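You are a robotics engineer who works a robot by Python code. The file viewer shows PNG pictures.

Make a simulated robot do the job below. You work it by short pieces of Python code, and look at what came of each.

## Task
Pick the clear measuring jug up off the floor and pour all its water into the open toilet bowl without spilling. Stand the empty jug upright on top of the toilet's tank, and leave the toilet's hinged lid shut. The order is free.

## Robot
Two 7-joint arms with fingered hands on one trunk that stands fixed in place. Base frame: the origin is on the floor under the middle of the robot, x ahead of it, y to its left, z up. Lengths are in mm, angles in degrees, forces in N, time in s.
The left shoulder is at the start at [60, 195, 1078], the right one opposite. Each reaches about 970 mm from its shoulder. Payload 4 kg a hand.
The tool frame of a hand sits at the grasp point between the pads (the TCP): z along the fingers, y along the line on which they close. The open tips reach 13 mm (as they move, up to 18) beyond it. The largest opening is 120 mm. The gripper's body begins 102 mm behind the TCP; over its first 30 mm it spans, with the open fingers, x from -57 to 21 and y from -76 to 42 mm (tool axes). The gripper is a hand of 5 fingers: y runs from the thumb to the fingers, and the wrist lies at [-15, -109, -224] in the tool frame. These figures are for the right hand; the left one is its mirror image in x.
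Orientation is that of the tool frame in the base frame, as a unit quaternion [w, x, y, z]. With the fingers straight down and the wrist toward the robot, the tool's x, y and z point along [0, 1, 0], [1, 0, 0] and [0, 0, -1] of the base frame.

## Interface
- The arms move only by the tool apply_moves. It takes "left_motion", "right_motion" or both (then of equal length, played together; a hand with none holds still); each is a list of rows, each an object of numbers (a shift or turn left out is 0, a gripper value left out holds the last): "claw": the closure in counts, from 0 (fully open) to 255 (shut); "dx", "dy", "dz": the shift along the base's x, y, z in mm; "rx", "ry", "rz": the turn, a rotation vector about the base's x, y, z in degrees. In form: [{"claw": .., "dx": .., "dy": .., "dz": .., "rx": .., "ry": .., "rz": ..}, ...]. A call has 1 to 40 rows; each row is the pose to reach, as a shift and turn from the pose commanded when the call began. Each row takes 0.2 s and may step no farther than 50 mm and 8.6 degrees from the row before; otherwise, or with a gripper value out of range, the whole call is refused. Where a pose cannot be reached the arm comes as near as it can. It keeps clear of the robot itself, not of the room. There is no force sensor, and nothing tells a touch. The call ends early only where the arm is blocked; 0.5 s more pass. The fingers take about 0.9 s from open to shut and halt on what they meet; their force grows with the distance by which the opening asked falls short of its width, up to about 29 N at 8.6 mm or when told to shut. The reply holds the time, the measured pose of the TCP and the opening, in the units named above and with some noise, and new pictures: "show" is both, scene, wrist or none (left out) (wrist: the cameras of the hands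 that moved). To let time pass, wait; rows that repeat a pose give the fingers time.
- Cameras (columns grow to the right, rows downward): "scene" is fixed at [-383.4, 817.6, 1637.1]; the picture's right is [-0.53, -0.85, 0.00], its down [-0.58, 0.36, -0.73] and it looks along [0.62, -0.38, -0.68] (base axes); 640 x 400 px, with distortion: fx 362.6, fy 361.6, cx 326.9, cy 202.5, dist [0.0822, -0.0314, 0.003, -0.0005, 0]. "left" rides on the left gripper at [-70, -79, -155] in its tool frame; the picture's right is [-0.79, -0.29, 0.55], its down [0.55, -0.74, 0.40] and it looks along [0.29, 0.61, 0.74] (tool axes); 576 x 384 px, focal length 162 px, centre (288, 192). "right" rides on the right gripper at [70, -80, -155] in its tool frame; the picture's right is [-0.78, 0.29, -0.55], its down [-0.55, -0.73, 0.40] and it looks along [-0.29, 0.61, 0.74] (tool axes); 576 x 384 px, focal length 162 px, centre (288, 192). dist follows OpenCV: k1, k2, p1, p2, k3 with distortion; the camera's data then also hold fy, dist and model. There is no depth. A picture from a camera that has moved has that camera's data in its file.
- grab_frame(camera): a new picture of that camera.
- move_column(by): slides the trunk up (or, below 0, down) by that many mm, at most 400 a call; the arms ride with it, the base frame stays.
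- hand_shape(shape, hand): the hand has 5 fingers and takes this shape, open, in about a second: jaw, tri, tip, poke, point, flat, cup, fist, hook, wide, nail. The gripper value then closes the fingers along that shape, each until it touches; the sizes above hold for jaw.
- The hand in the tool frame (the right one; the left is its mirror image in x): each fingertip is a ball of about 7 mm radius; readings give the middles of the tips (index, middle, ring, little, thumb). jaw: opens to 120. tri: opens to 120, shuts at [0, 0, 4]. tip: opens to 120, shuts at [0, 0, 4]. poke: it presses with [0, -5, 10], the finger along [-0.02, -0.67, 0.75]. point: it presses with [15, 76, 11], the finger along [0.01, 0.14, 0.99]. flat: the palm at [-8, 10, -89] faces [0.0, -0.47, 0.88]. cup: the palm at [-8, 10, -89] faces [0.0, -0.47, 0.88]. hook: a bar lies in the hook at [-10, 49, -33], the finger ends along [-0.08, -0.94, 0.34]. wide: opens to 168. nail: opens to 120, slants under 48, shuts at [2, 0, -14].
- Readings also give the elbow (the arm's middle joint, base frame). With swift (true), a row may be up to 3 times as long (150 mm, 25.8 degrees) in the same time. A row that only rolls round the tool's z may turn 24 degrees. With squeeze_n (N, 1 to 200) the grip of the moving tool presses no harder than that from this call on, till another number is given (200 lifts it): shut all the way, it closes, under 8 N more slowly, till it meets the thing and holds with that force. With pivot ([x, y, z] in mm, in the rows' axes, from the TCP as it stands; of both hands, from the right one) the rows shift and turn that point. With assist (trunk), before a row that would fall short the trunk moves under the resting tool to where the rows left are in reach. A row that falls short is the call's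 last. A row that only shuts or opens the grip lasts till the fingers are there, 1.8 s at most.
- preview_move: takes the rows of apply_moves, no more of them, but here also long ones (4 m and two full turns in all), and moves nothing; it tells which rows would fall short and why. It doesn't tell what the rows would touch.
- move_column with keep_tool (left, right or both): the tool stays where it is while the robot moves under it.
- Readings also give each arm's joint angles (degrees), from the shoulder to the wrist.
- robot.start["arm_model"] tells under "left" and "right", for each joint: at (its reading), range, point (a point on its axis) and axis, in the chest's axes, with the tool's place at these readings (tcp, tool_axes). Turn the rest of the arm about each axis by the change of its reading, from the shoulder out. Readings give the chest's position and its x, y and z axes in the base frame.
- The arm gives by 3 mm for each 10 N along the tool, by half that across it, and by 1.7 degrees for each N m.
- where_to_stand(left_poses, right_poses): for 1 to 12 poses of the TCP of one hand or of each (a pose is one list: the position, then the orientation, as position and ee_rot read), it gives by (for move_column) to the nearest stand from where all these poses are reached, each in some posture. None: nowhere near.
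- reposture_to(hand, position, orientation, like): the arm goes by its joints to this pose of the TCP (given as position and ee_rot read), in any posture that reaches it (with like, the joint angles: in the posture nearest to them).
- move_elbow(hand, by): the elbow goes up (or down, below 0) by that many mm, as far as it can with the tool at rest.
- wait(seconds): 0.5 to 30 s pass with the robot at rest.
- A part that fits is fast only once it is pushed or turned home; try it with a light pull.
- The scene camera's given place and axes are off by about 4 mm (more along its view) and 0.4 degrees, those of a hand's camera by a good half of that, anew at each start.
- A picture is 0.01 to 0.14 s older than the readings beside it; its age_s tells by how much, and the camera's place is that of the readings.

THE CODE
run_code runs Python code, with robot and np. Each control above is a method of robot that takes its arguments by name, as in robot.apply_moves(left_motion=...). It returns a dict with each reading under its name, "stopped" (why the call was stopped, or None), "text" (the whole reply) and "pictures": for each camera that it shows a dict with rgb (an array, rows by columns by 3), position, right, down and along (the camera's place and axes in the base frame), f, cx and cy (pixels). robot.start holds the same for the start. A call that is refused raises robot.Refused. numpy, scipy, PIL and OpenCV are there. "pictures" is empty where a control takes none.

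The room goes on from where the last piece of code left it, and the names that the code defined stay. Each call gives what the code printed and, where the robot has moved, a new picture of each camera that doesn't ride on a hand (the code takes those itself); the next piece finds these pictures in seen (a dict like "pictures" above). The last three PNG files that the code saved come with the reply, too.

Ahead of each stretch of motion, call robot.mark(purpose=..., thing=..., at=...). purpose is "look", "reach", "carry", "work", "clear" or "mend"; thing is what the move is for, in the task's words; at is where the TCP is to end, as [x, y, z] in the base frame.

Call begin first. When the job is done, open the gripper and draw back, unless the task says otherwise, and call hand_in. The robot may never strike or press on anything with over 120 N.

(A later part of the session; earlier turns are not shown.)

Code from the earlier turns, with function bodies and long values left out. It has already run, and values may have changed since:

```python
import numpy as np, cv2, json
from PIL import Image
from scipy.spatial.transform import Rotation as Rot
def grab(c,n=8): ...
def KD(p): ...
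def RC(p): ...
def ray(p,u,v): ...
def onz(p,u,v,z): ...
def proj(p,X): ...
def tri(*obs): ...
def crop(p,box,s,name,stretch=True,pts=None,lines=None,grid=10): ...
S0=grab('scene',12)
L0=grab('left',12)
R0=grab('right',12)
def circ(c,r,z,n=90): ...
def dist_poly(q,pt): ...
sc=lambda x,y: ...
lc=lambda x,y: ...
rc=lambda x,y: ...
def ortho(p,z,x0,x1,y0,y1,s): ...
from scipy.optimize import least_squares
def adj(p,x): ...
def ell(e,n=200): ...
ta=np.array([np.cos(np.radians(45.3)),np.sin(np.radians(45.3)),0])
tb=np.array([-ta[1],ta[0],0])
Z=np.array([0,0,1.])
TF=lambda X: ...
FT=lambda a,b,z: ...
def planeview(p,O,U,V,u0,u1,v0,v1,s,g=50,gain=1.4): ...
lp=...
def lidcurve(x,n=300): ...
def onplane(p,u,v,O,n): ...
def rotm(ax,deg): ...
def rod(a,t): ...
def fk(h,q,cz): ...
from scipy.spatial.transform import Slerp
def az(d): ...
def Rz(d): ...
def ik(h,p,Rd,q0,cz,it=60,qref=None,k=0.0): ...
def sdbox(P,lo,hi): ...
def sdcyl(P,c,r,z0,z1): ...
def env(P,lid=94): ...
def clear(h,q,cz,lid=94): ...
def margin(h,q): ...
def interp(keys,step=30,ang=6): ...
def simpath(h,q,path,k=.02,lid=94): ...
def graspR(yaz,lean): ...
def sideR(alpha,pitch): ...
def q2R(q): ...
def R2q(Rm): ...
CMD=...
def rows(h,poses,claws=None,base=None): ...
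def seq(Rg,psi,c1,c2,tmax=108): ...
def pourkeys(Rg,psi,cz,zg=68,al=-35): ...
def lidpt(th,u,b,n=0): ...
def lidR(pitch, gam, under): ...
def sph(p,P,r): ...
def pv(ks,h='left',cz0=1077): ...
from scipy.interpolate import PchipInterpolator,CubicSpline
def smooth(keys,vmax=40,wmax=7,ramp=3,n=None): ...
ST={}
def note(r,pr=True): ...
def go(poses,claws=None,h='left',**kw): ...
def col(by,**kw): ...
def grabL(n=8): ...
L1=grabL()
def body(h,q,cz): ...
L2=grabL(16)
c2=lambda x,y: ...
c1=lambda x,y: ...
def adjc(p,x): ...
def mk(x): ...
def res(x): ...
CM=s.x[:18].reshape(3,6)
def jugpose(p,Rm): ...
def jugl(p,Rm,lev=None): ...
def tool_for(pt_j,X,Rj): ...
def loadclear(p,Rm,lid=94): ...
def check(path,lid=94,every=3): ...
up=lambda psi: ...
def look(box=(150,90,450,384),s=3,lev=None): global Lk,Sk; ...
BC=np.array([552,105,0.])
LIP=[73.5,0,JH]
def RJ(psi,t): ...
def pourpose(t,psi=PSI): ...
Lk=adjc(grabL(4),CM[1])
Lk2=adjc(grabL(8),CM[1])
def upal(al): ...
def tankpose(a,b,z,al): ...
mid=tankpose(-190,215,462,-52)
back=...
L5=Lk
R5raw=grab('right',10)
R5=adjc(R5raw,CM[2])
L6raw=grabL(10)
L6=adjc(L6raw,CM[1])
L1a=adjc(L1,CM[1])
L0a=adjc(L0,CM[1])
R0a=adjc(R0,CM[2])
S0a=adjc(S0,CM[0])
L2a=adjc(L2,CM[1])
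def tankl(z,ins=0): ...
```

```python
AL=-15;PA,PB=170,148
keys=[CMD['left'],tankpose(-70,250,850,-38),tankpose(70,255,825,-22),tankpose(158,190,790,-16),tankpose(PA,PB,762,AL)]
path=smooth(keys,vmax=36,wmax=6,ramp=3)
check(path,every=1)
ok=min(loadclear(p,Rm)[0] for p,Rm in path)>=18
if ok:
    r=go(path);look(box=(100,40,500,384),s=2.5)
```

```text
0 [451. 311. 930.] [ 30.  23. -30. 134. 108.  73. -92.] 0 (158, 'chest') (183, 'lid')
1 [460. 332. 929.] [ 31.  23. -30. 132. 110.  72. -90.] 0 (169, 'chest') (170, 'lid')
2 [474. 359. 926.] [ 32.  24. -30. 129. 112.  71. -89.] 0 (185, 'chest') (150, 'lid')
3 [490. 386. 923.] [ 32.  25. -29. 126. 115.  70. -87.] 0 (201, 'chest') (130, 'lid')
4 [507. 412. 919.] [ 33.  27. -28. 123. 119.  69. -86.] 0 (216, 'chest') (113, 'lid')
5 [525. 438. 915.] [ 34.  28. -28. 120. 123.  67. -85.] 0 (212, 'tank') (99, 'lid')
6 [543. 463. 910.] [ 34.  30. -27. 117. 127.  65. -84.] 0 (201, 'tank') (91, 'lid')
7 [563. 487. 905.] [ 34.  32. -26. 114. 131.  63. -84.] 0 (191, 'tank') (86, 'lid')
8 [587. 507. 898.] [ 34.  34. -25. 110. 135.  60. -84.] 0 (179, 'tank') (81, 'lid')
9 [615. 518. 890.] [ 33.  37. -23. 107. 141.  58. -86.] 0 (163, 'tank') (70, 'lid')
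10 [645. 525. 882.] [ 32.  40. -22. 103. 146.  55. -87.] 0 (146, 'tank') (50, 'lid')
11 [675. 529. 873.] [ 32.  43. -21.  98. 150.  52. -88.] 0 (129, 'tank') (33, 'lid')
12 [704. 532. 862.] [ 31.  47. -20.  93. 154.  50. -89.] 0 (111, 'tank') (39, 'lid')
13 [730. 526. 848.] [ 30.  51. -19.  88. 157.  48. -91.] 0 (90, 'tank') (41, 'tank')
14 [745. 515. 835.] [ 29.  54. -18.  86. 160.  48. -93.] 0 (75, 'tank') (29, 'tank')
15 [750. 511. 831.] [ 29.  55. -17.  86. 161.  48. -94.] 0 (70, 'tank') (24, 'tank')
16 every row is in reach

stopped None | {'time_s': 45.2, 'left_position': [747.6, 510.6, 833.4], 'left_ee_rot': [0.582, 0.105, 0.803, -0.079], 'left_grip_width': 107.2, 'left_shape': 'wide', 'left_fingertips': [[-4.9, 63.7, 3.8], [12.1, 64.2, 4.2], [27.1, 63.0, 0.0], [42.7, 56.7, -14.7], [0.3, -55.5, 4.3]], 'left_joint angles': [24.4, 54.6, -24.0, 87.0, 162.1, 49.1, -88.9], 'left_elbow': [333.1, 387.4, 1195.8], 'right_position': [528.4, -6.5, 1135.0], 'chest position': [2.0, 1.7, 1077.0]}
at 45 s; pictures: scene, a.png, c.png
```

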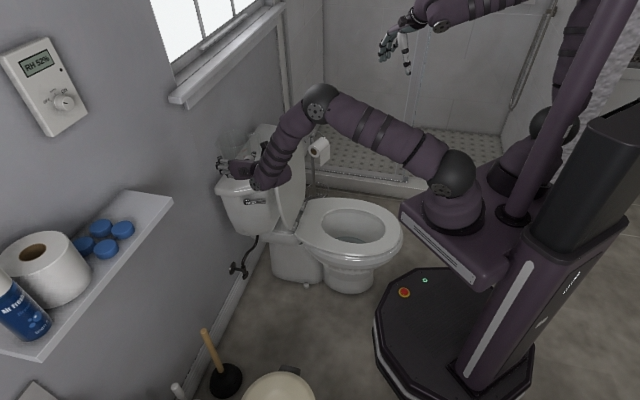

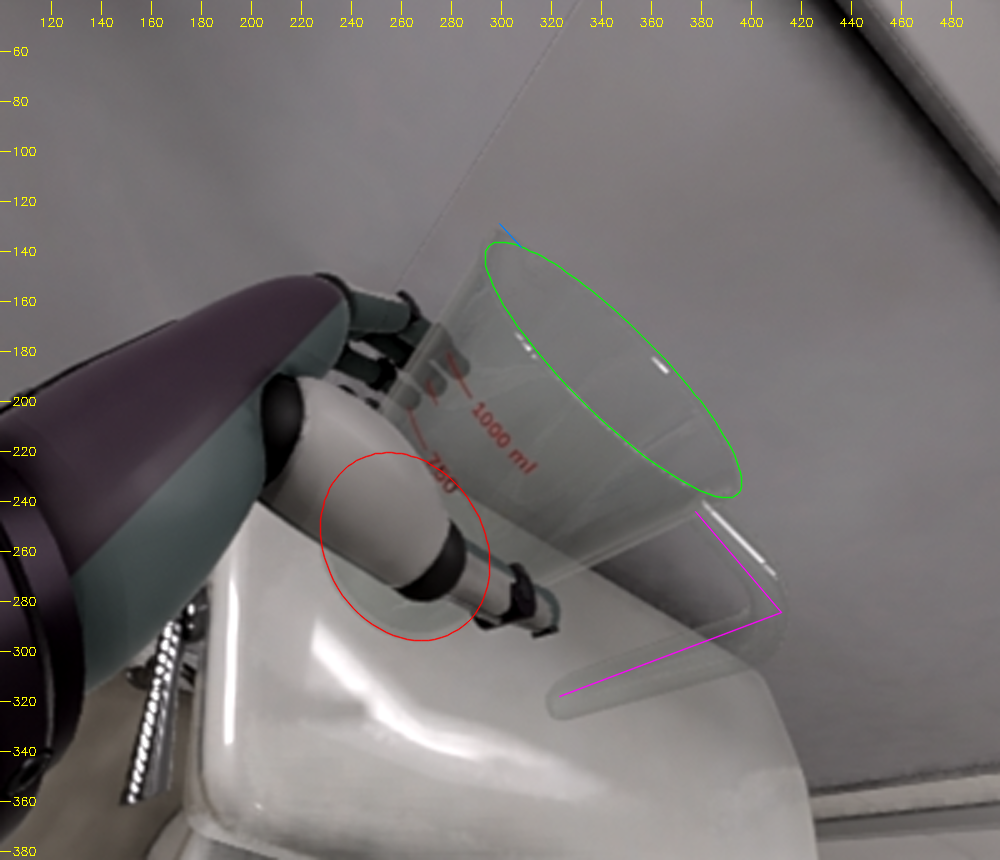

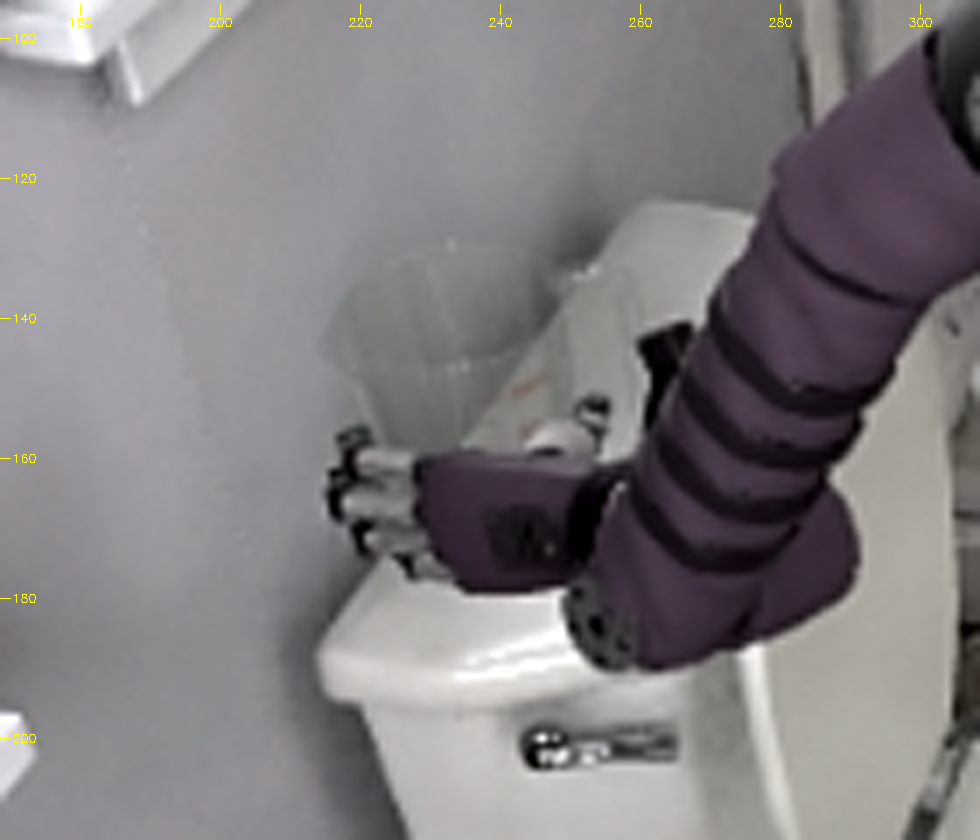

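```python
p,Rm=np.array(ST['left_position']),q2R(ST['left_ee_rot']);o,Rj=jugpose(p,Rm);print(TF(o),Rj[:,2],CMD['left'][0]-p)
L7=Lk;R7=adjc(grab('right',6),CM[2])
ims=[]
for pp in(L7,R7,Sk):
    im=planeview(pp,FT(0,0,736),-tb,ta,-320,280,-20,320,1.,gain=1.5)
    cv2.circle(im,(int(-PB+320),int(320-PA)),51,(255,0,0),1);ims.append(im)
Image.fromarray(np.hstack(ims)).save('b.png')
crop(R7,(0,40,260,220),4,'a.png',lines=jugl(p,Rm),grid=20)
print('shelf back',TF(tri((S0a,124,188.5),(L0a,161,303))[0]))
```

```text
[[167.71736939 149.74015337 764.68174855]] [0.00284289 0.00404974 0.99998776] [ 2.65237655  0.1167711  -2.7       ]
shelf back [[ 276.15093836  568.06038496 1001.36623963]]
at 45 s; pictures: b.png, a.png
```

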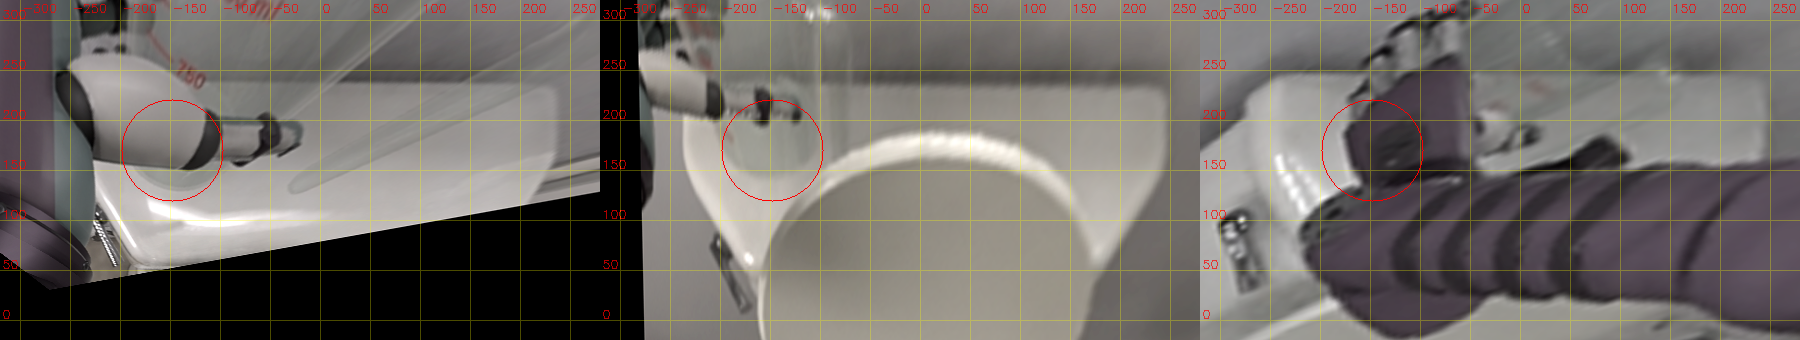

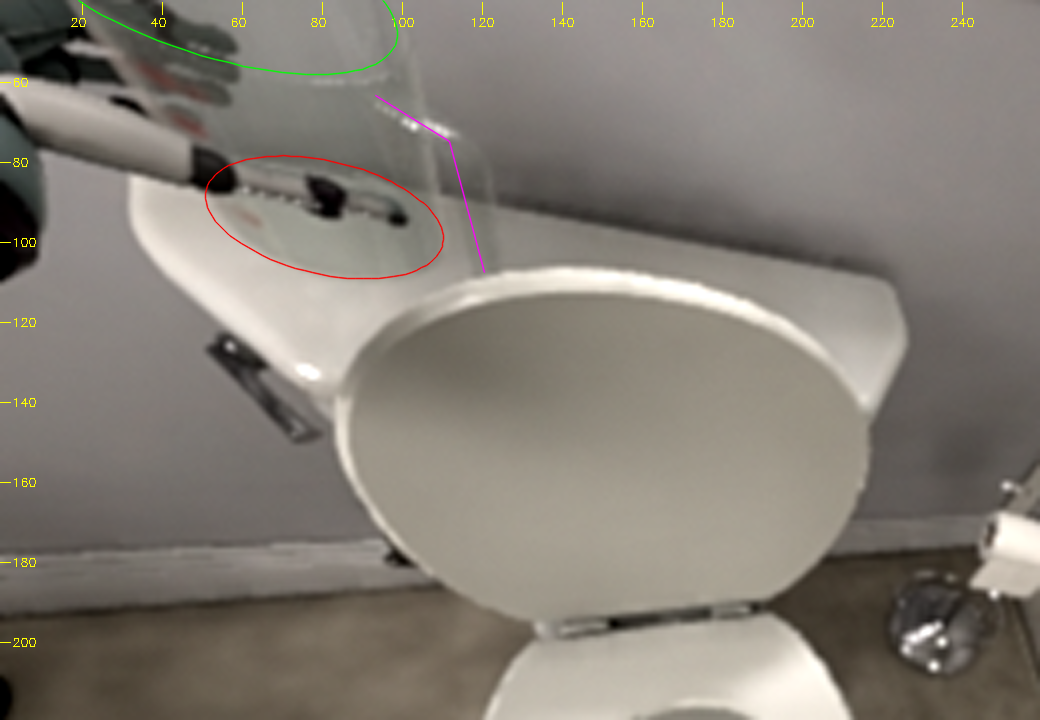

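```python
pc,Rc=CMD['left']
path=[(pc-Z*d,Rc) for d in(5,13,21,26,29,30.5)]
r=go(path)
p,Rm=np.array(ST['left_position']),q2R(ST['left_ee_rot']);o,Rj=jugpose(p,Rm);print(TF(o),Rj[:,2],CMD['left'][0]-p)
look(box=(160,100,460,384),s=3.3)
```

```text
stopped None | {'time_s': 46.7, 'left_position': [748.3, 510.3, 803.1], 'left_ee_rot': [0.584, 0.105, 0.801, -0.077], 'left_grip_width': 107.1, 'left_shape': 'wide', 'left_fingertips': [[-6.1, 64.1, 3.9], [11.2, 64.0, 4.2], [27.1, 63.0, 0.0], [42.7, 56.7, -14.7], [-1.8, -55.8, 4.9]], 'left_joint angles': [25.5, 58.8, -24.1, 84.1, 162.9, 50.7, -88.6], 'left_elbow': [340.3, 388.8, 1172.1], 'right_position': [528.2, -6.6, 1134.9], 'chest position': [1.6, 1.5, 1077.1]}
[[168.40403087 148.8683271  734.40198032]] [-0.00312212  0.00157394  0.99999389] [ 1.95237655  0.4167711  -2.9       ]
at 47 s; pictures: scene, a.png, c.png
```

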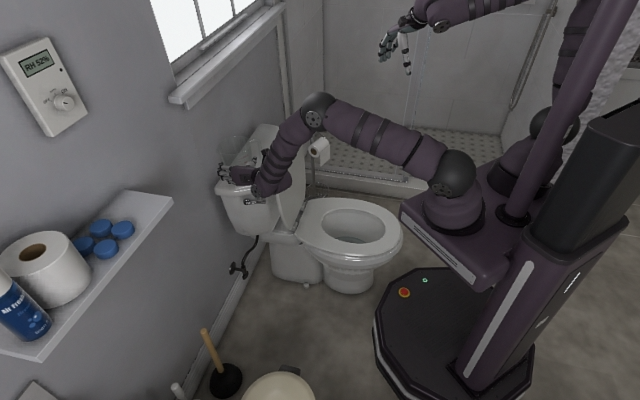

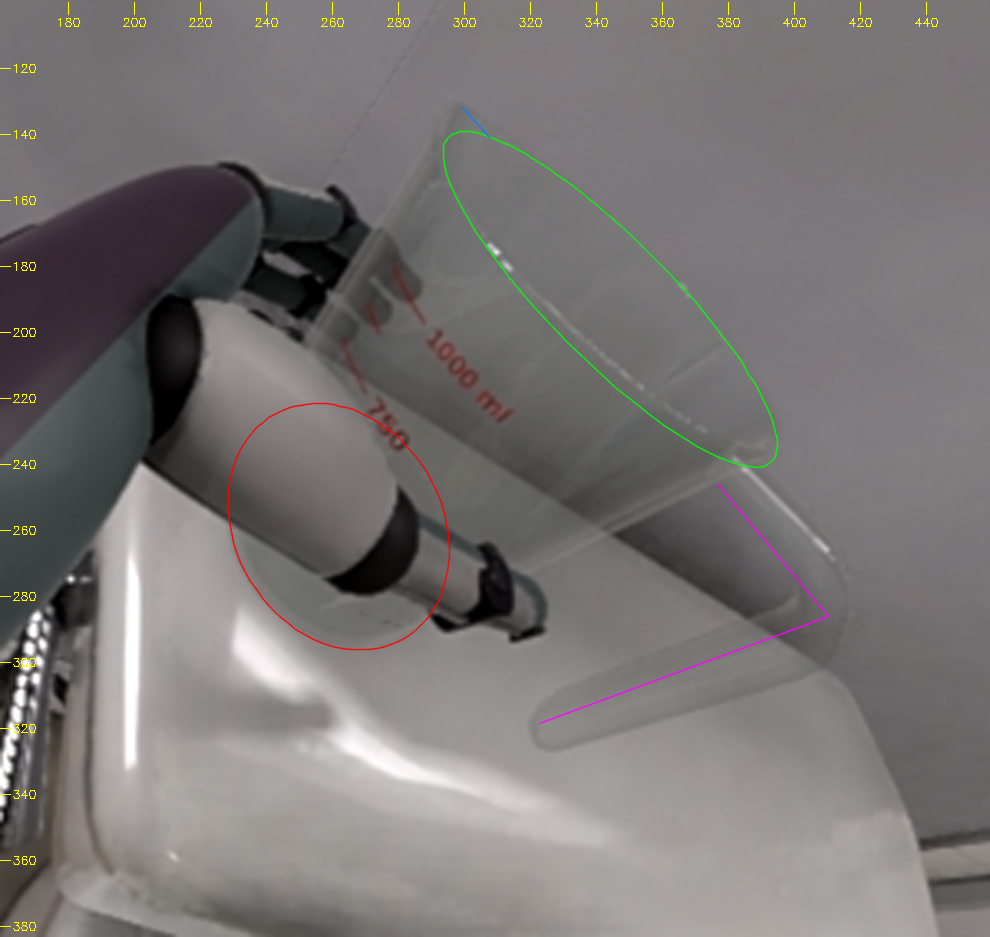

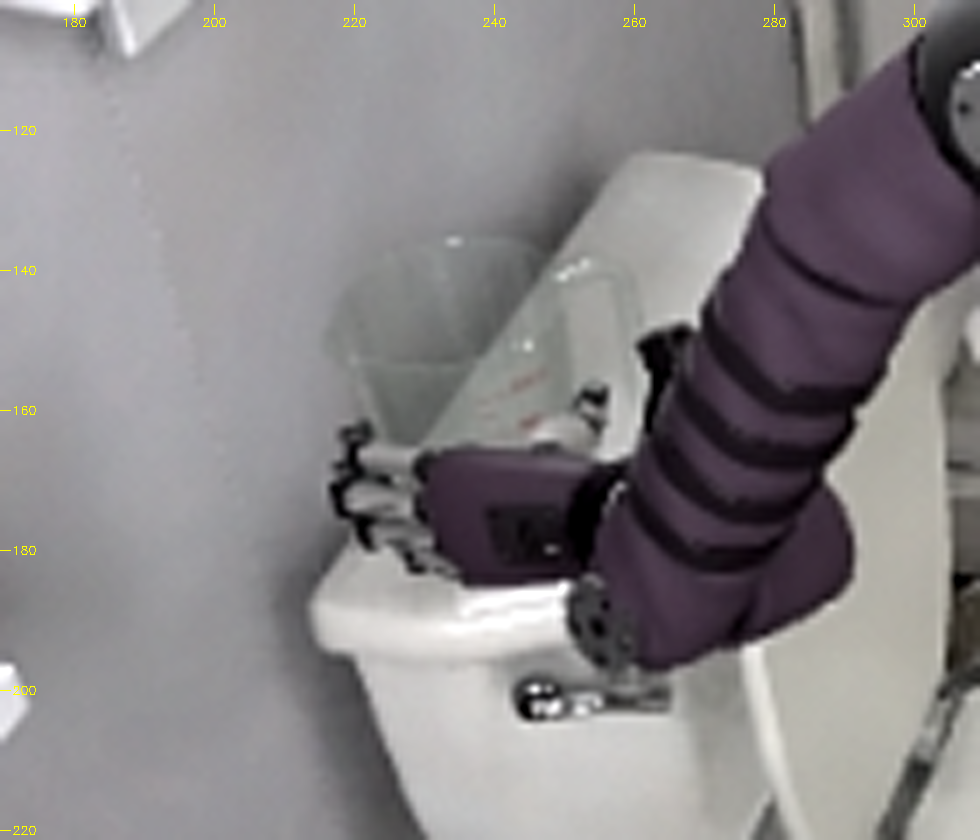

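```python
L8=Lk
crop(L1a,(315,105,480,245),6,'a.png',grid=10)
crop(L5,(200,0,576,260),3,'b.png',grid=20)
crop(Lk2,(0,0,576,200),2.4,'c.png',grid=20)
```

```text
at 47 s; pictures: a.png, b.png, c.png
```

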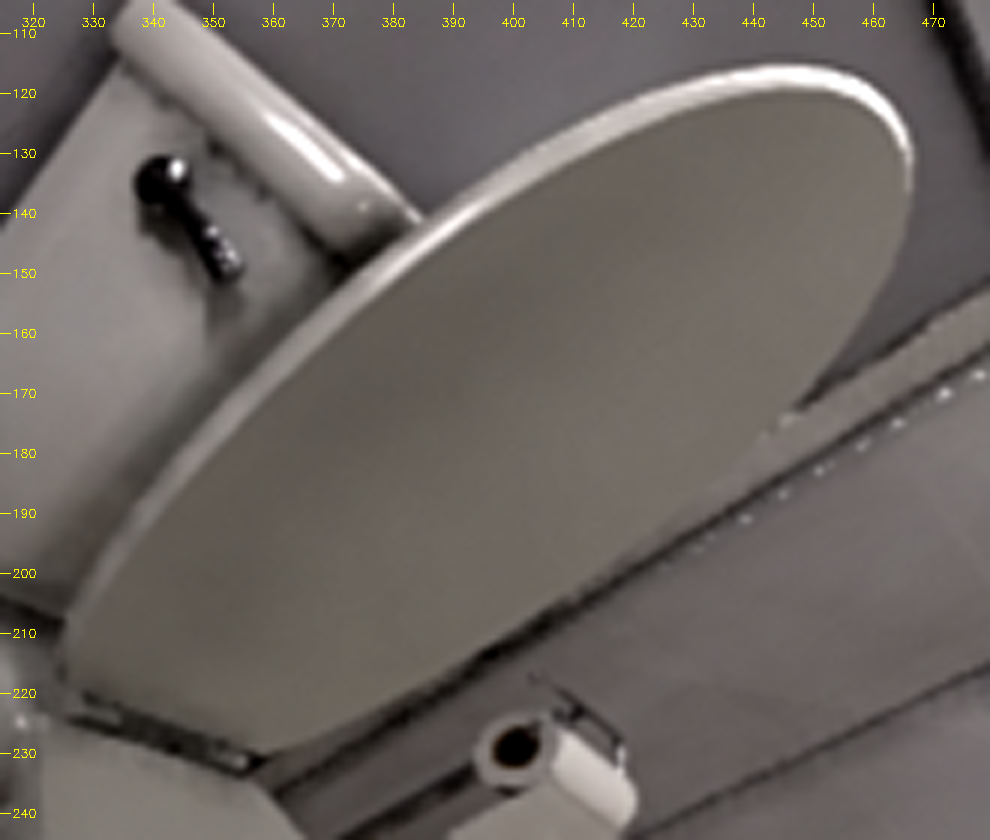

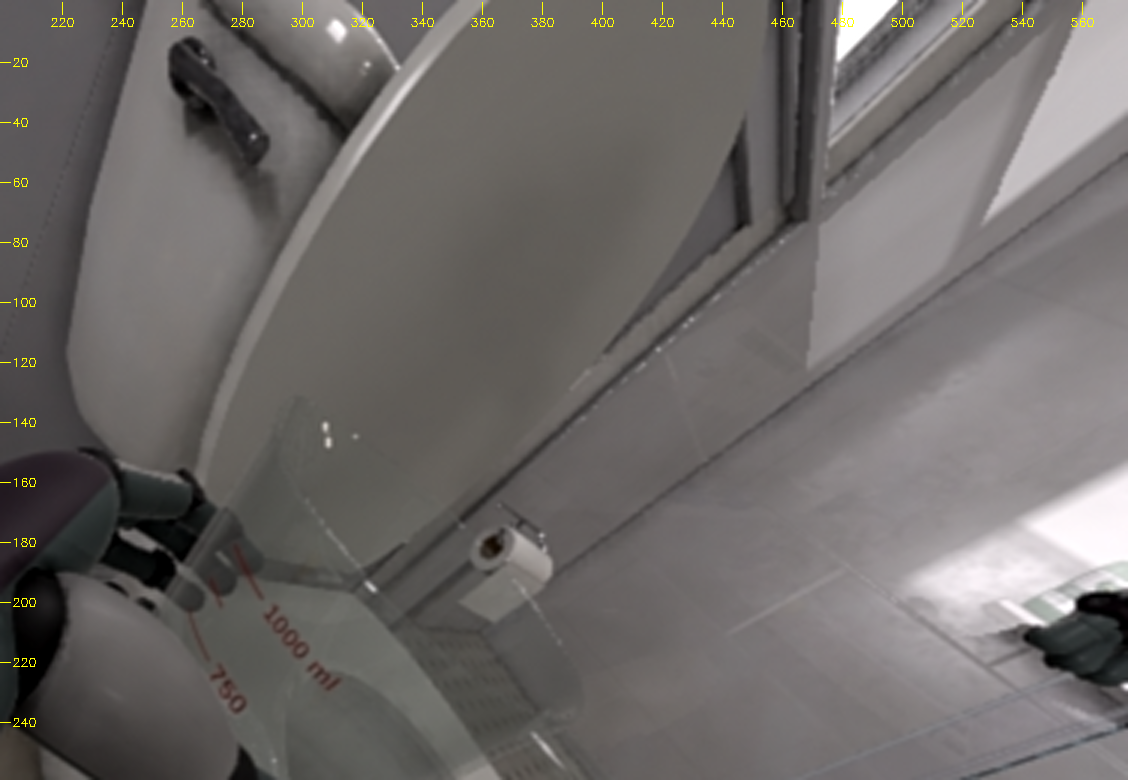

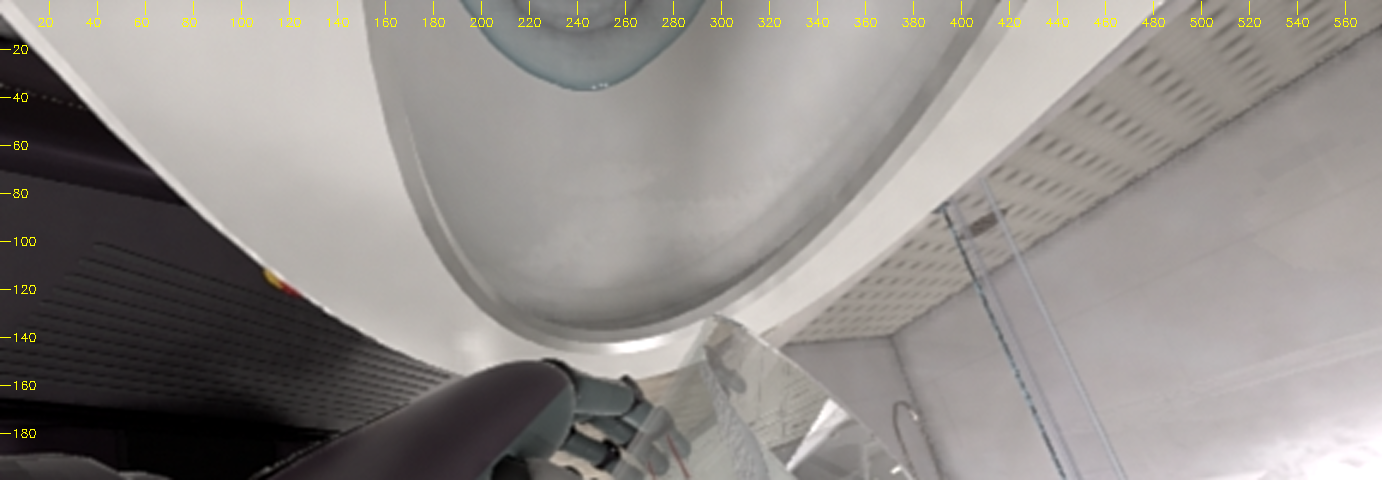

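```python
f1=lambda x,y:(315+x/6-.5,105+y/6-.5);f5=lambda x,y:(200+x/3-.5,y/3-.5);fk2=lambda x,y:(x/2.4-.5,y/2.4-.5)
lp2=lp+[[f1(*t) for t in[(160,520),(255,405),(370,292),(480,208),(600,137),(700,100),(780,87),(850,97),(895,130),(912,185),(893,265),(850,340),(805,400),(580,600),(440,685)]],
        [f5(*t) for t in[(487,3),(410,85),(340,180),(270,300),(228,400),(745,120),(700,210),(650,290),(610,345)]]]
cams=[S0a,L0a,R0a,L1a,L5]
def lidcurve2(x,n=300):
    a0,th,c,A1,A2,B,b0,yaw=x
    t=np.linspace(0,2*np.pi,n);u=c+np.where(np.cos(t)>0,A1,A2)*np.cos(t);v=b0+B*np.sin(t)
    ta_=Rz(yaw)@ta;tb_=Rz(yaw)@tb
    d=-ta_*np.cos(np.radians(th))+Z*np.sin(np.radians(th))
    return FT(a0,0,410)+u[:,None]*d+v[:,None]*tb_
def res(x):
    o=[]
    for p_,pts in zip(cams,lp2):
        q_=proj(p_,lidcurve2(x));o+=[dist_poly(q_,np.array(t)) for t in pts]
    return o
s=least_squares(res,[3,94,250,225,290,178,0,0],loss='soft_l1');print(s.x.round(1),np.abs(s.fun).round(1));LX=s.x
a0,th=s.x[:2];d=-ta*np.cos(np.radians(th))+Z*np.sin(np.radians(th))
Image.fromarray(np.hstack([planeview(p_,FT(a0,0,410),-tb,d,-230,230,-50,530,1.) for p_ in (S0a,L0a,R0a,L1a)])).save('a.png')
Image.fromarray(np.vstack([np.hstack([planeview(p_,FT(0,0,z),-tb,ta,-230,230,-530,-150,1.,g=50,gain=1.2) for p_ in (R5,Lk2,L5,L6)]) for z in(405,415)])).save('b.png')
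Image.fromarray(np.hstack([planeview(p_,FT(0,105,0),-ta,Z,-80,80,350,480,.25,g=10,gain=1.6) for p_ in (L1a,L2a,S0a)])).save('c.png')
```

```text
[  7.4  92.7 251.  226.  326.5 175.5  -5.3  -0.7] [0.8 1.  0.6 0.1 0.8 1.1 2.1 0.7 0.1 0.1 0.8 0.3 0.5 0.2 0.2 0.4 0.6 0.8
 1.5 0.7 0.3 1.2 0.2 0.2 0.6 1.3 0.7 0.7 0.1 0.5 0.2 0.  0.2 0.2 0.2 1.6
 0.7 0.  0.7 1.5 1.4 1.  0.2 0.4 0.2 0.1 0.2 0.5 1.5 1.3 0.1 0.  0.4 1.1
 0.2 1.1 0.  0.2 0. ]
at 47 s; pictures: a.png, b.png, c.png
```

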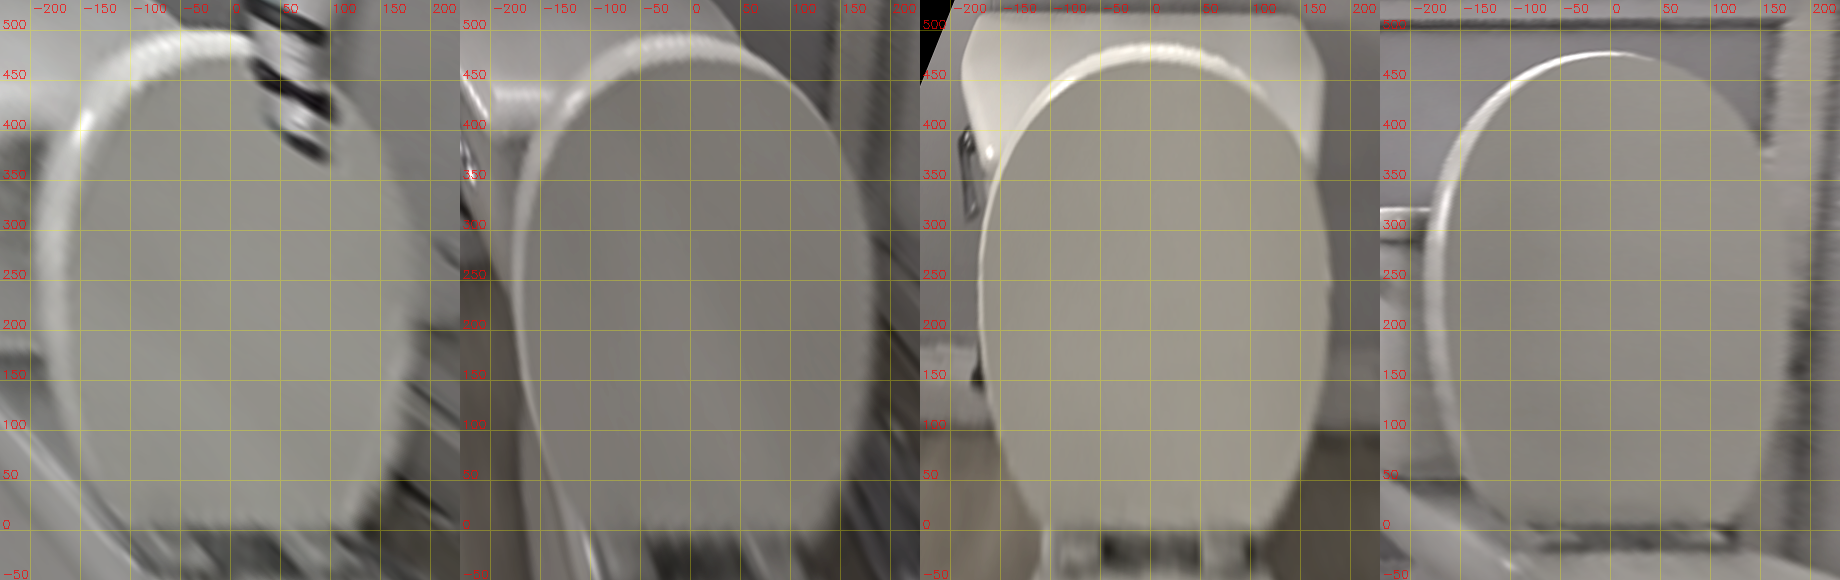

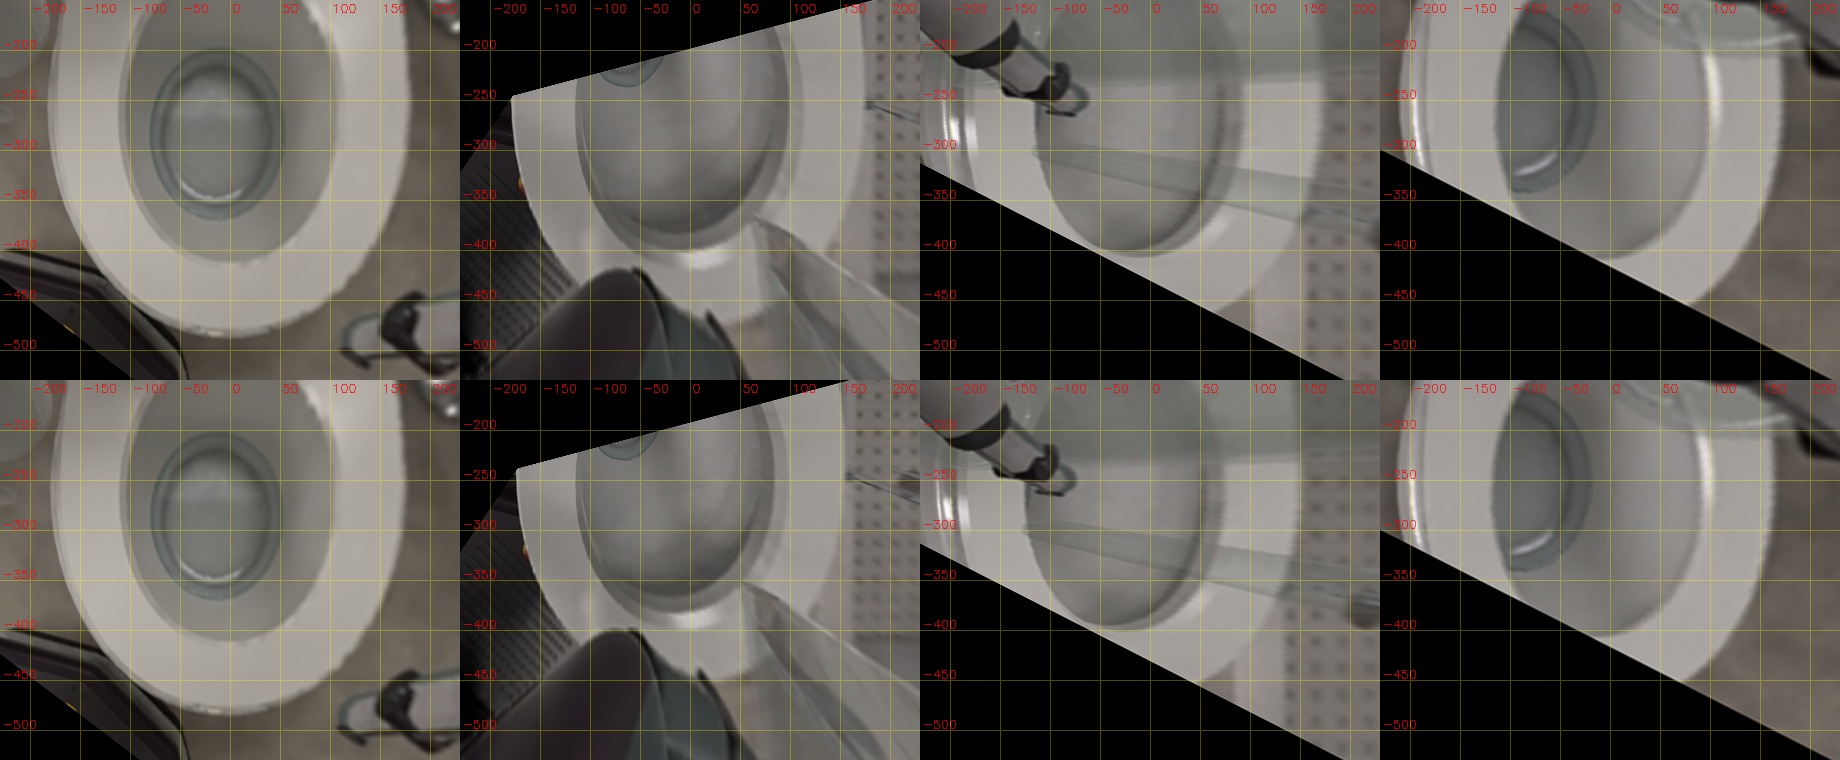

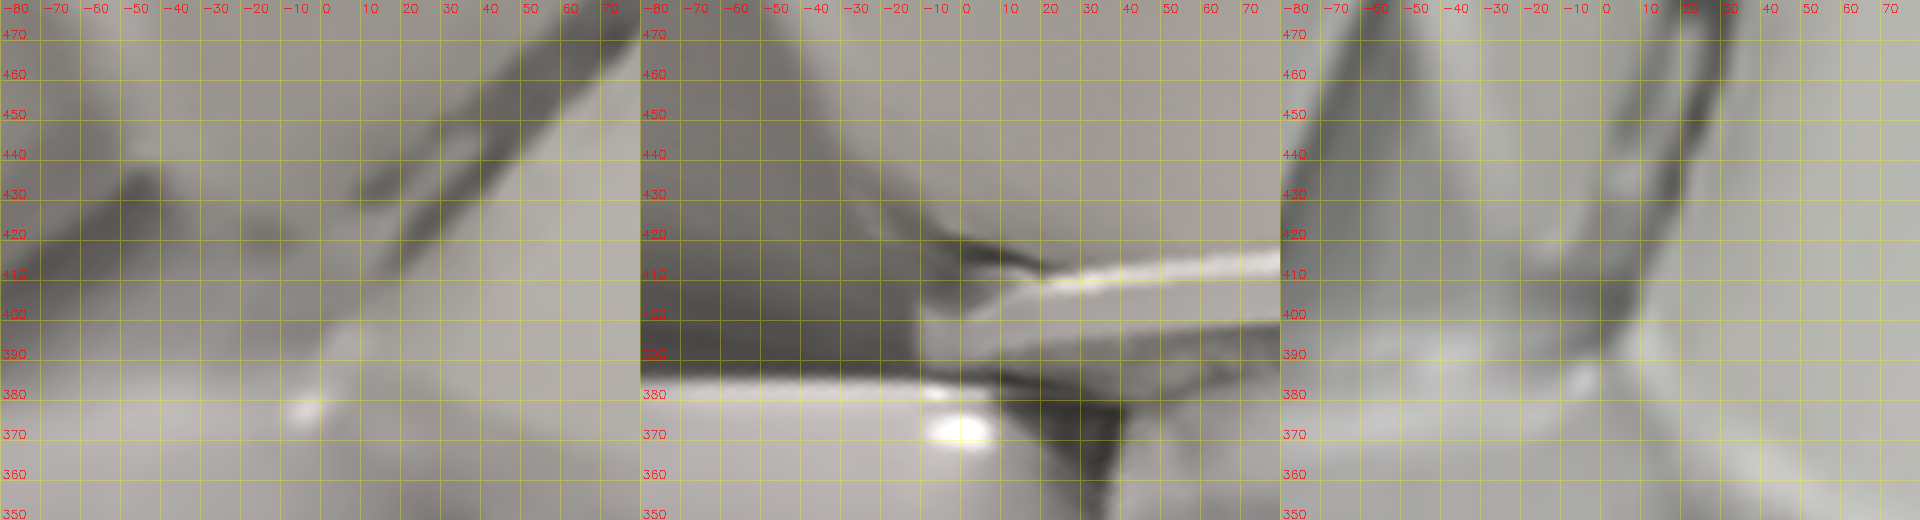

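```python
HA,HZ,NU,TH0,LT=1.,407.,6.,92.7,17.
def lidframe(th):
    c,s_=np.cos(np.radians(th)),np.sin(np.radians(th));return -ta*c+Z*s_,ta*s_+Z*c
def edge(ge):
    t=np.arctan(175.5/226*np.tan(np.radians(ge)));return 254+226*np.cos(t),-5+175.5*np.sin(t)
def lidhand(th,D,rho,w,ge=25,gh=37,gap=0):
    uh,nh=lidframe(th);u,b=edge(ge);me=np.cos(np.radians(ge))*uh+np.sin(np.radians(ge))*tb;m=np.cos(np.radians(gh))*uh+np.sin(np.radians(gh))*tb
    c,s_=np.cos(np.radians(rho)),np.sin(np.radians(rho));z=-m*c-nh*s_;y=-nh*c+m*s_;Rm=np.c_[np.cross(y,z),y,z]
    tip=FT(HA,0,HZ)+u*uh+b*tb-D*me+(NU-7-gap)*nh
    return tip-Rm@np.array([11,w/2+7,4.]),Rm
def handsph(w):
    h=w/2+7;out=[];M=np.array([48,-88.]);base=np.array([[74,-44],[76,-16],[67,5.]])-M
    an=np.arcsin((h-48)/np.hypot(19,93))-np.arcsin(19/np.hypot(19,93));Rr=np.array([[np.cos(an),np.sin(an)],[-np.sin(an),np.cos(an)]])
    J=base@Rr.T+M;J[:,1]+=(4-J[2,1])*np.array([.3,.7,1])
    for x,dz,dy in((-6,0,0),(11,0,0),(28,-4.5,1),(43,-21,2.5)):
        pts=np.vstack([M,J+[dy,dz]]);rs=[11,10,9.5,7]
        for i in range(3):
            for t in(.5,1):out.append([x,*(pts[i]*(1-t)+pts[i+1]*t),rs[i]*(1-t)+rs[i+1]*t])
    nf=len(out);mc=np.array([np.interp(w,[0,120,168],[-28,-39,-41]),-59]);tp=np.array([-h,np.interp(w,[0,110,120,168],[4,4,1,-16])])
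    for t,r_ in((0,13),(.3,10),(.6,11),(.8,8),(1,7.5)):out.append([0,*(mc*(1-t)+tp*t),r_])
    out.append([0,-25,-80,19]);return np.array(out),nf
def sdlid(P,th):
    uh,nh=lidframe(th);Q=P-FT(HA,0,HZ);u=Q@uh-254;b=Q@tb+5;n=Q@nh-NU;A=np.where(u>0,226,326)
    k=np.sqrt((u/A)**2+(b/175.5)**2);g=np.sqrt((u/A**2)**2+(b/175.5**2)**2);dd=k*(k-1)/np.maximum(g,1e-9)
    d=np.c_[dd,np.maximum(-n,n-LT)];return np.linalg.norm(np.maximum(d,0),axis=1)+np.minimum(d.max(1),0)
def sdseat(P):
    T=TF(P);u=-T[:,0]-254;b=T[:,1]+3;k=np.sqrt((u/228)**2+(b/178)**2);g=np.sqrt((u/228**2)**2+(b/178**2)**2);dd=k*(k-1)/np.maximum(g,1e-9)
    d=np.c_[dd,T[:,2]-405];return np.linalg.norm(np.maximum(d,0),axis=1)+np.minimum(d.max(1),0)
JO,JRm=jugpose(np.array(ST['left_position']),q2R(ST['left_ee_rot']));JO[2]=736
def sdjug(P):
    Q=(P-JO)@JRm
    return np.minimum.reduce([sdcyl(Q,np.zeros(2),55,0,80),sdcyl(Q,np.zeros(2),59,80,145),sdbox(Q,[-99,-11,28],[-85,11,135]),sdbox(Q,[-99,-11,115],[-55,11,135]),sdbox(Q,[55,-12,120],[74,12,145])])
def hs(p,Rm,w):
    H,nf=handsph(w);return p+H[:,:3]@Rm.T,H[:,3],nf
W=60
Df=PchipInterpolator([0,10,45,90],[23,25,32,40]);rhof=PchipInterpolator([0,20,45,70,90],[42,33,16,0,-10])
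def arcpose(th,**k): return lidhand(th,float(Df(th)),float(rhof(th)),W,**k)
for th in(89.6,85,75,60,45,30,15,5,1.3):
    p,Rm=arcpose(th);P,r_,nf=hs(p,Rm,W)
    ts_=np.arange(th-3,th+14,.1);f=np.array([(sdlid(P[:nf],t)-r_[:nf]).min() for t in ts_]);t_=np.array([(sdlid(P[nf:],t)-r_[nf:]).min() for t in ts_])
    ok=ts_[(f>0)&(t_>0)&(ts_>th-.5)];print(th,p.round(),'lid free in',ok.min().round(1),ok.max().round(1),'seat',(sdseat(P)-r_).min().round(1),'jug',(sdjug(P)-r_).min().round())
for ge,gh in((25,37),(20,30),(30,45)):
    arc=[arcpose(th,ge=ge,gh=gh) for th in np.linspace(89.6,1.3,12)]
    q_,e=ik('left',*arc[0],[44,56,37,62,152,-60,14],1077,k=.1);print(ge,gh,q_.round(),round(e),clear('left',q_,1077,None))
    print('   ',simpath('left',q_,[(p,Rm,1077) for p,Rm in arc],k=.1,lid=None))
```

```text
89.6 [723. 349. 839.] lid free in 89.7 103.5 seat 416.3 jug 24.0
85 [700. 325. 840.] lid free in 85.1 98.9 seat 414.1 jug 58.0
75 [648. 271. 832.] lid free in 75.1 88.9 seat 402.7 jug 132.0
60 [575. 194. 796.] lid free in 60.0 73.9 seat 362.3 jug 239.0
45 [512. 126. 733.] lid free in 45.5 58.9 seat 296.4 jug 335.0
30 [462.  72. 648.] lid free in 30.9 43.9 seat 209.1 jug 423.0
15 [428.  35. 546.] lid free in 16.3 28.9 seat 105.5 jug 504.0
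5 [416.  22. 473.] lid free in 6.4 18.9 seat 30.0 jug 553.0
1.3 [414.  19. 446.] lid free in 2.7 4.7 seat 1.4 jug 570.0
25 37 [ 45.  74.  49.  39. 157. -84.  16.] 0 (71, 'sill')
    (array([ 17.39869093, 104.37806429,  25.00547044,  90.01280868,
        50.45635857, -51.1381671 , 113.69312433]), 0, (71, 'sill'), (12, 5))
20 30 [ 38.  74.  43.  31. 157. -89.  20.] 0 (68, 'sill')
    (array([ 11.7436894 , 104.52236247,  23.54972046,  86.81098509,
        55.48129206, -49.70305883, 121.30890994]), 0, (68, 'sill'), (12, 5))
30 45 [ 51.  76.  55.  44. 157. -80.  11.] 0 (80, 'sill')
    (array([ 25.27323301, 104.65773862,  27.37124833,  93.08408952,
        45.37675786, -52.95022703, 102.34853674]), 0, (80, 'sill'), (12, 5))
at 47 s; pictures: none, as the robot has not moved
```

```python
def free_range(p,Rm,w,th):
    P,r_,nf=hs(p,Rm,w);ts_=np.arange(th-2,th+14,.1);ok=np.array([(sdlid(P,t)-r_).min()>0 for t in ts_])
    i=np.where(ok&(ts_>th-.5))[0][0];j_=i
    while j_+1<len(ok) and ok[j_+1]:j_+=1
    return ts_[i].round(1),ts_[j_].round(1)
print([(th,free_range(*arcpose(th),W,th)) for th in(89.6,85,75,60,45,30,15,5,2)])
GE,GH=27,40
def arcpose(th): return lidhand(th,float(Df(th)),float(rhof(th)),W,ge=GE,gh=GH)
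pc,Rc=CMD['left'];qn=np.array(ST['left_joint angles'])
K2=(pc-az(-27)*105+Z*30,Rc)
G0=arcpose(89.9);PG=(G0[0]-G0[1][:,2]*75,G0[1])
qa,_,*a=simpath('left',qn,interp([(pc,Rc,1077),(*K2,1077)],20,5),k=.0);print(qa.round(),a)
qb,e=ik('left',*PG,[47,70,50,42,157,-82,15],1077,k=.0);print(qb.round(),e,PG[0].round(),TF(PG[0]).round())
def report(path,ws,q=None,every=1,lid=TH0):
    q=np.array(ST['left_joint angles']) if q is None else q
    for i,((p,Rm),w) in enumerate(zip(path,ws)):
        q,e=ik('left',p,Rm,q,1077,k=.05);P,r_,nf=hs(p,Rm,w);B_,rb=body('left',q,1077);PP=np.vstack([P,B_]);rr=np.r_[r_,rb]
        if i%every==0 or i==len(path)-1:print(i,TF(p)[0].round(),q.round(),round(e),clear('left',q,1077,None),'jug',(sdjug(PP)-rr).min().round(),'lid',(sdlid(PP,lid)-rr).min().round(),'wall',(275-TF(P)[:,0]-r_).min().round(),'tank',(env(P)['tank']-r_).min().round())
    return q
jp=[fk('left',qa+(qb-qa)*t,1077)[:2] for t in np.linspace(0,1,11)]
report(jp,np.linspace(145,60,11),qa)
```

```text
[(89.6, (np.float64(89.7), np.float64(93.6))), (85, (np.float64(85.1), np.float64(89.2))), (75, (np.float64(75.1), np.float64(79.6))), (60, (np.float64(60.0), np.float64(65.1))), (45, (np.float64(45.5), np.float64(50.4))), (30, (np.float64(30.9), np.float64(34.8))), (15, (np.float64(16.3), np.float64(19.0))), (5, (np.float64(6.4), np.float64(8.5))), (2, (np.float64(3.4), np.float64(5.4)))]
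[ 31.  50. -27.  95. 152.  57. -84.] [(47, 'tank'), (3, 5)]
[ 56.  65.  54.  54. 159. -82.  16.] 0.0029916824826700123 [680. 378. 893.] [[ 22. 104. 893.]]
0 [134. 247. 830.] [ 31.  50. -26.  95. 152.  57. -84.] 0 (112, 'tank') jug 59.0 lid 81.0 wall 62.0 tank 73.0
1 [144. 216. 801.] [ 32.  52. -21.  91. 153.  44. -72.] 0 (64, 'tank') jug 25.0 lid 58.0 wall 61.0 tank 12.0
2 [147. 185. 778.] [ 33.  53. -15.  87. 152.  30. -60.] 0 (20, 'tank') jug -0.0 lid 56.0 wall 70.0 tank -28.0
3 [146. 156. 762.] [ 36.  54.  -6.  82. 150.  15. -47.] 0 (-1, 'tank') jug -9.0 lid 60.0 wall 88.0 tank -56.0
4 [140. 130. 754.] [ 41.  56.   6.  77. 148.   0. -37.] 0 (0, 'tank') jug -11.0 lid 27.0 wall 112.0 tank -62.0
5 [128. 108. 754.] [ 44.  58.  15.  74. 152. -13. -31.] 0 (17, 'tank') jug -3.0 lid -8.0 wall 129.0 tank -53.0
6 [112.  90. 764.] [ 46.  59.  21.  71. 157. -26. -24.] 0 (37, 'tank') jug -0.0 lid -18.0 wall 132.0 tank -37.0
7 [ 92.  79. 783.] [ 47.  59.  27.  67. 161. -39. -16.] 0 (70, 'tank') jug -11.0 lid -18.0 wall 142.0 tank -7.0
8 [ 70.  77. 811.] [ 49.  61.  35.  63. 162. -53.  -6.] 0 (113, 'tank') jug -10.0 lid -13.0 wall 159.0 tank 36.0
9 [ 46.  84. 849.] [ 52.  62.  44.  59. 161. -67.   5.] 0 (97, 'sill') jug 5.0 lid 9.0 wall 182.0 tank 90.0
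10 [ 22. 104. 893.] [ 55.  64.  52.  55. 161. -81.  15.] 0 (76, 'sill') jug 44.0 lid 40.0 wall 208.0 tank 149.0
at 47 s; pictures: none, as the robot has not moved
```

```python
def ins(D,w=66): return lidhand(90.0,D,-10,w,ge=GE,gh=GH)
PG=ins(-22);sl=Slerp([0,1],Rot.from_matrix([Rc,PG[1]]));print(np.degrees(Rot.from_matrix(PG[1]@Rc.T).magnitude()))
keys=[(pc,Rc),(pc-az(-25)*55+Z*5,Rc),(FT(118,262,850),sl(.12).as_matrix()),(FT(62,235,915),sl(.5).as_matrix()),(FT(28,140,925),sl(.9).as_matrix()),PG]
path=smooth(keys,vmax=32,wmax=7.5,ramp=2.5);n=len(path)
ws=np.interp(np.arange(n),[0,5,n-3],[142,142,66])
qe=report(path,ws)
arc=[ins(40)]+[arcpose(th) for th in np.linspace(85,2,10)]
print(simpath('left',qe,interp([(*path[-1],1077)]+[(p,Rm,1077) for p,Rm in arc],30,5),k=.05,lid=None))
print(n,robot.preview_move(left_motion=rows('left',path+arc))['text'])
```

```text
160.8904014495216
0 [163. 156. 800.] [ 27.  59. -24.  84. 162.  51. -89.] 0 (40, 'tank') jug 3.0 lid 42.0 wall 34.0 tank 20.0
1 [155. 179. 802.] [ 28.  57. -24.  87. 159.  53. -88.] 0 (49, 'tank') jug 14.0 lid 37.0 wall 42.0 tank 22.0
2 [144. 207. 807.] [ 30.  54. -23.  91. 157.  54. -87.] 0 (69, 'tank') jug 31.0 lid 44.0 wall 53.0 tank 33.0
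3 [133. 231. 821.] [ 31.  49. -23.  96. 156.  52. -85.] 0 (95, 'tank') jug 47.0 lid 64.0 wall 66.0 tank 52.0
4 [123. 252. 838.] [ 32.  44. -23. 101. 156.  47. -82.] 0 (120, 'tank') jug 60.0 lid 89.0 wall 79.0 tank 74.0
5 [118. 262. 850.] [ 31.  39. -22. 104. 157.  40. -79.] 0 (135, 'tank') jug 64.0 lid 105.0 wall 89.0 tank 86.0
6 [114. 264. 859.] [ 29.  36. -22. 105. 158.  33. -76.] 0 (142, 'tank') jug 60.0 lid 113.0 wall 99.0 tank 90.0
7 [110. 265. 868.] [ 27.  33. -23. 106. 160.  25. -73.] 0 (150, 'tank') jug 60.0 lid 121.0 wall 110.0 tank 93.0
8 [104. 264. 878.] [ 25.  30. -24. 107. 162.  17. -69.] 0 (159, 'tank') jug 62.0 lid 129.0 wall 123.0 tank 96.0
9 [ 97. 261. 887.] [ 22.  28. -25. 106. 162.   9. -64.] 0 (169, 'tank') jug 67.0 lid 135.0 wall 138.0 tank 99.0
10 [ 90. 257. 895.] [ 20.  26. -24. 105. 161.  -0. -58.] 0 (166, 'sill') jug 72.0 lid 139.0 wall 154.0 tank 102.0
11 [ 81. 251. 903.] [ 21.  24. -22. 103. 161.  -9. -53.] 0 (162, 'sill') jug 77.0 lid 143.0 wall 169.0 tank 105.0
12 [ 73. 245. 909.] [ 23.  24. -18. 102. 161. -17. -49.] 0 (157, 'sill') jug 81.0 lid 144.0 wall 185.0 tank 110.0
13 [ 66. 239. 913.] [ 26.  23. -12.  99. 162. -24. -44.] 0 (153, 'sill') jug 82.0 lid 138.0 wall 194.0 tank 115.0
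14 [ 60. 233. 916.] [ 30.  24.  -6.  96. 162. -32. -40.] 0 (148, 'sill') jug 83.0 lid 130.0 wall 194.0 tank 121.0
15 [ 54. 225. 918.] [ 36.  25.   1.  93. 162. -39. -36.] 0 (142, 'sill') jug 82.0 lid 124.0 wall 193.0 tank 127.0
16 [ 49. 217. 919.] [ 40.  27.   8.  89. 162. -46. -31.] 0 (137, 'sill') jug 80.0 lid 117.0 wall 193.0 tank 131.0
17 [ 45. 208. 921.] [ 44.  29.  14.  85. 162. -52. -26.] 0 (132, 'sill') jug 78.0 lid 112.0 wall 192.0 tank 136.0
18 [ 41. 198. 922.] [ 48.  33.  21.  81. 162. -58. -21.] 0 (127, 'sill') jug 75.0 lid 106.0 wall 192.0 tank 142.0
19 [ 38. 188. 923.] [ 50.  36.  27.  77. 162. -64. -16.] 0 (124, 'sill') jug 72.0 lid 99.0 wall 193.0 tank 148.0
20 [ 35. 176. 924.] [ 52.  40.  31.  73. 162. -69. -11.] 0 (119, 'sill') jug 69.0 lid 93.0 wall 194.0 tank 154.0
21 [ 32. 163. 925.] [ 54.  44.  36.  69. 162. -73.  -5.] 0 (105, 'sill') jug 66.0 lid 87.0 wall 195.0 tank 160.0
22 [ 30. 150. 925.] [ 55.  49.  41.  65. 162. -77.   0.] 0 (93, 'sill') jug 63.0 lid 82.0 wall 197.0 tank 166.0
23 [ 28. 135. 924.] [ 55.  54.  45.  60. 161. -80.   6.] 0 (83, 'sill') jug 61.0 lid 74.0 wall 199.0 tank 169.0
24 [ 32. 112. 911.] [ 53.  60.  48.  54. 162. -82.  11.] 0 (69, 'sill') jug 50.0 lid 52.0 wall 196.0 tank 160.0
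25 [ 37.  93. 897.] [ 51.  65.  50.  47. 161. -85.  14.] 0 (61, 'sill') jug 31.0 lid 34.0 wall 191.0 tank 148.0
26 [ 39.  85. 892.] [ 50.  68.  52.  44. 159. -86.  16.] 0 (60, 'sill') jug 23.0 lid 28.0 wall 189.0 tank 143.0
(array([ 25.49860253, 105.38717022,  29.3744226 ,  92.61355342,
        46.43394805, -54.95939038, 105.32963962]), 0, (61, 'sill'), (8, 5))
27 every row is in reach
left fingertips at the last pose, as now bent (base frame): [[369.0, 23.0, 402.0], [371.0, 6.0, 403.0], [370.0, -11.0, 406.0], [365.0, -26.0, 421.0], [451.0, 29.0, 490.0]]
at 47 s; pictures: scene
```

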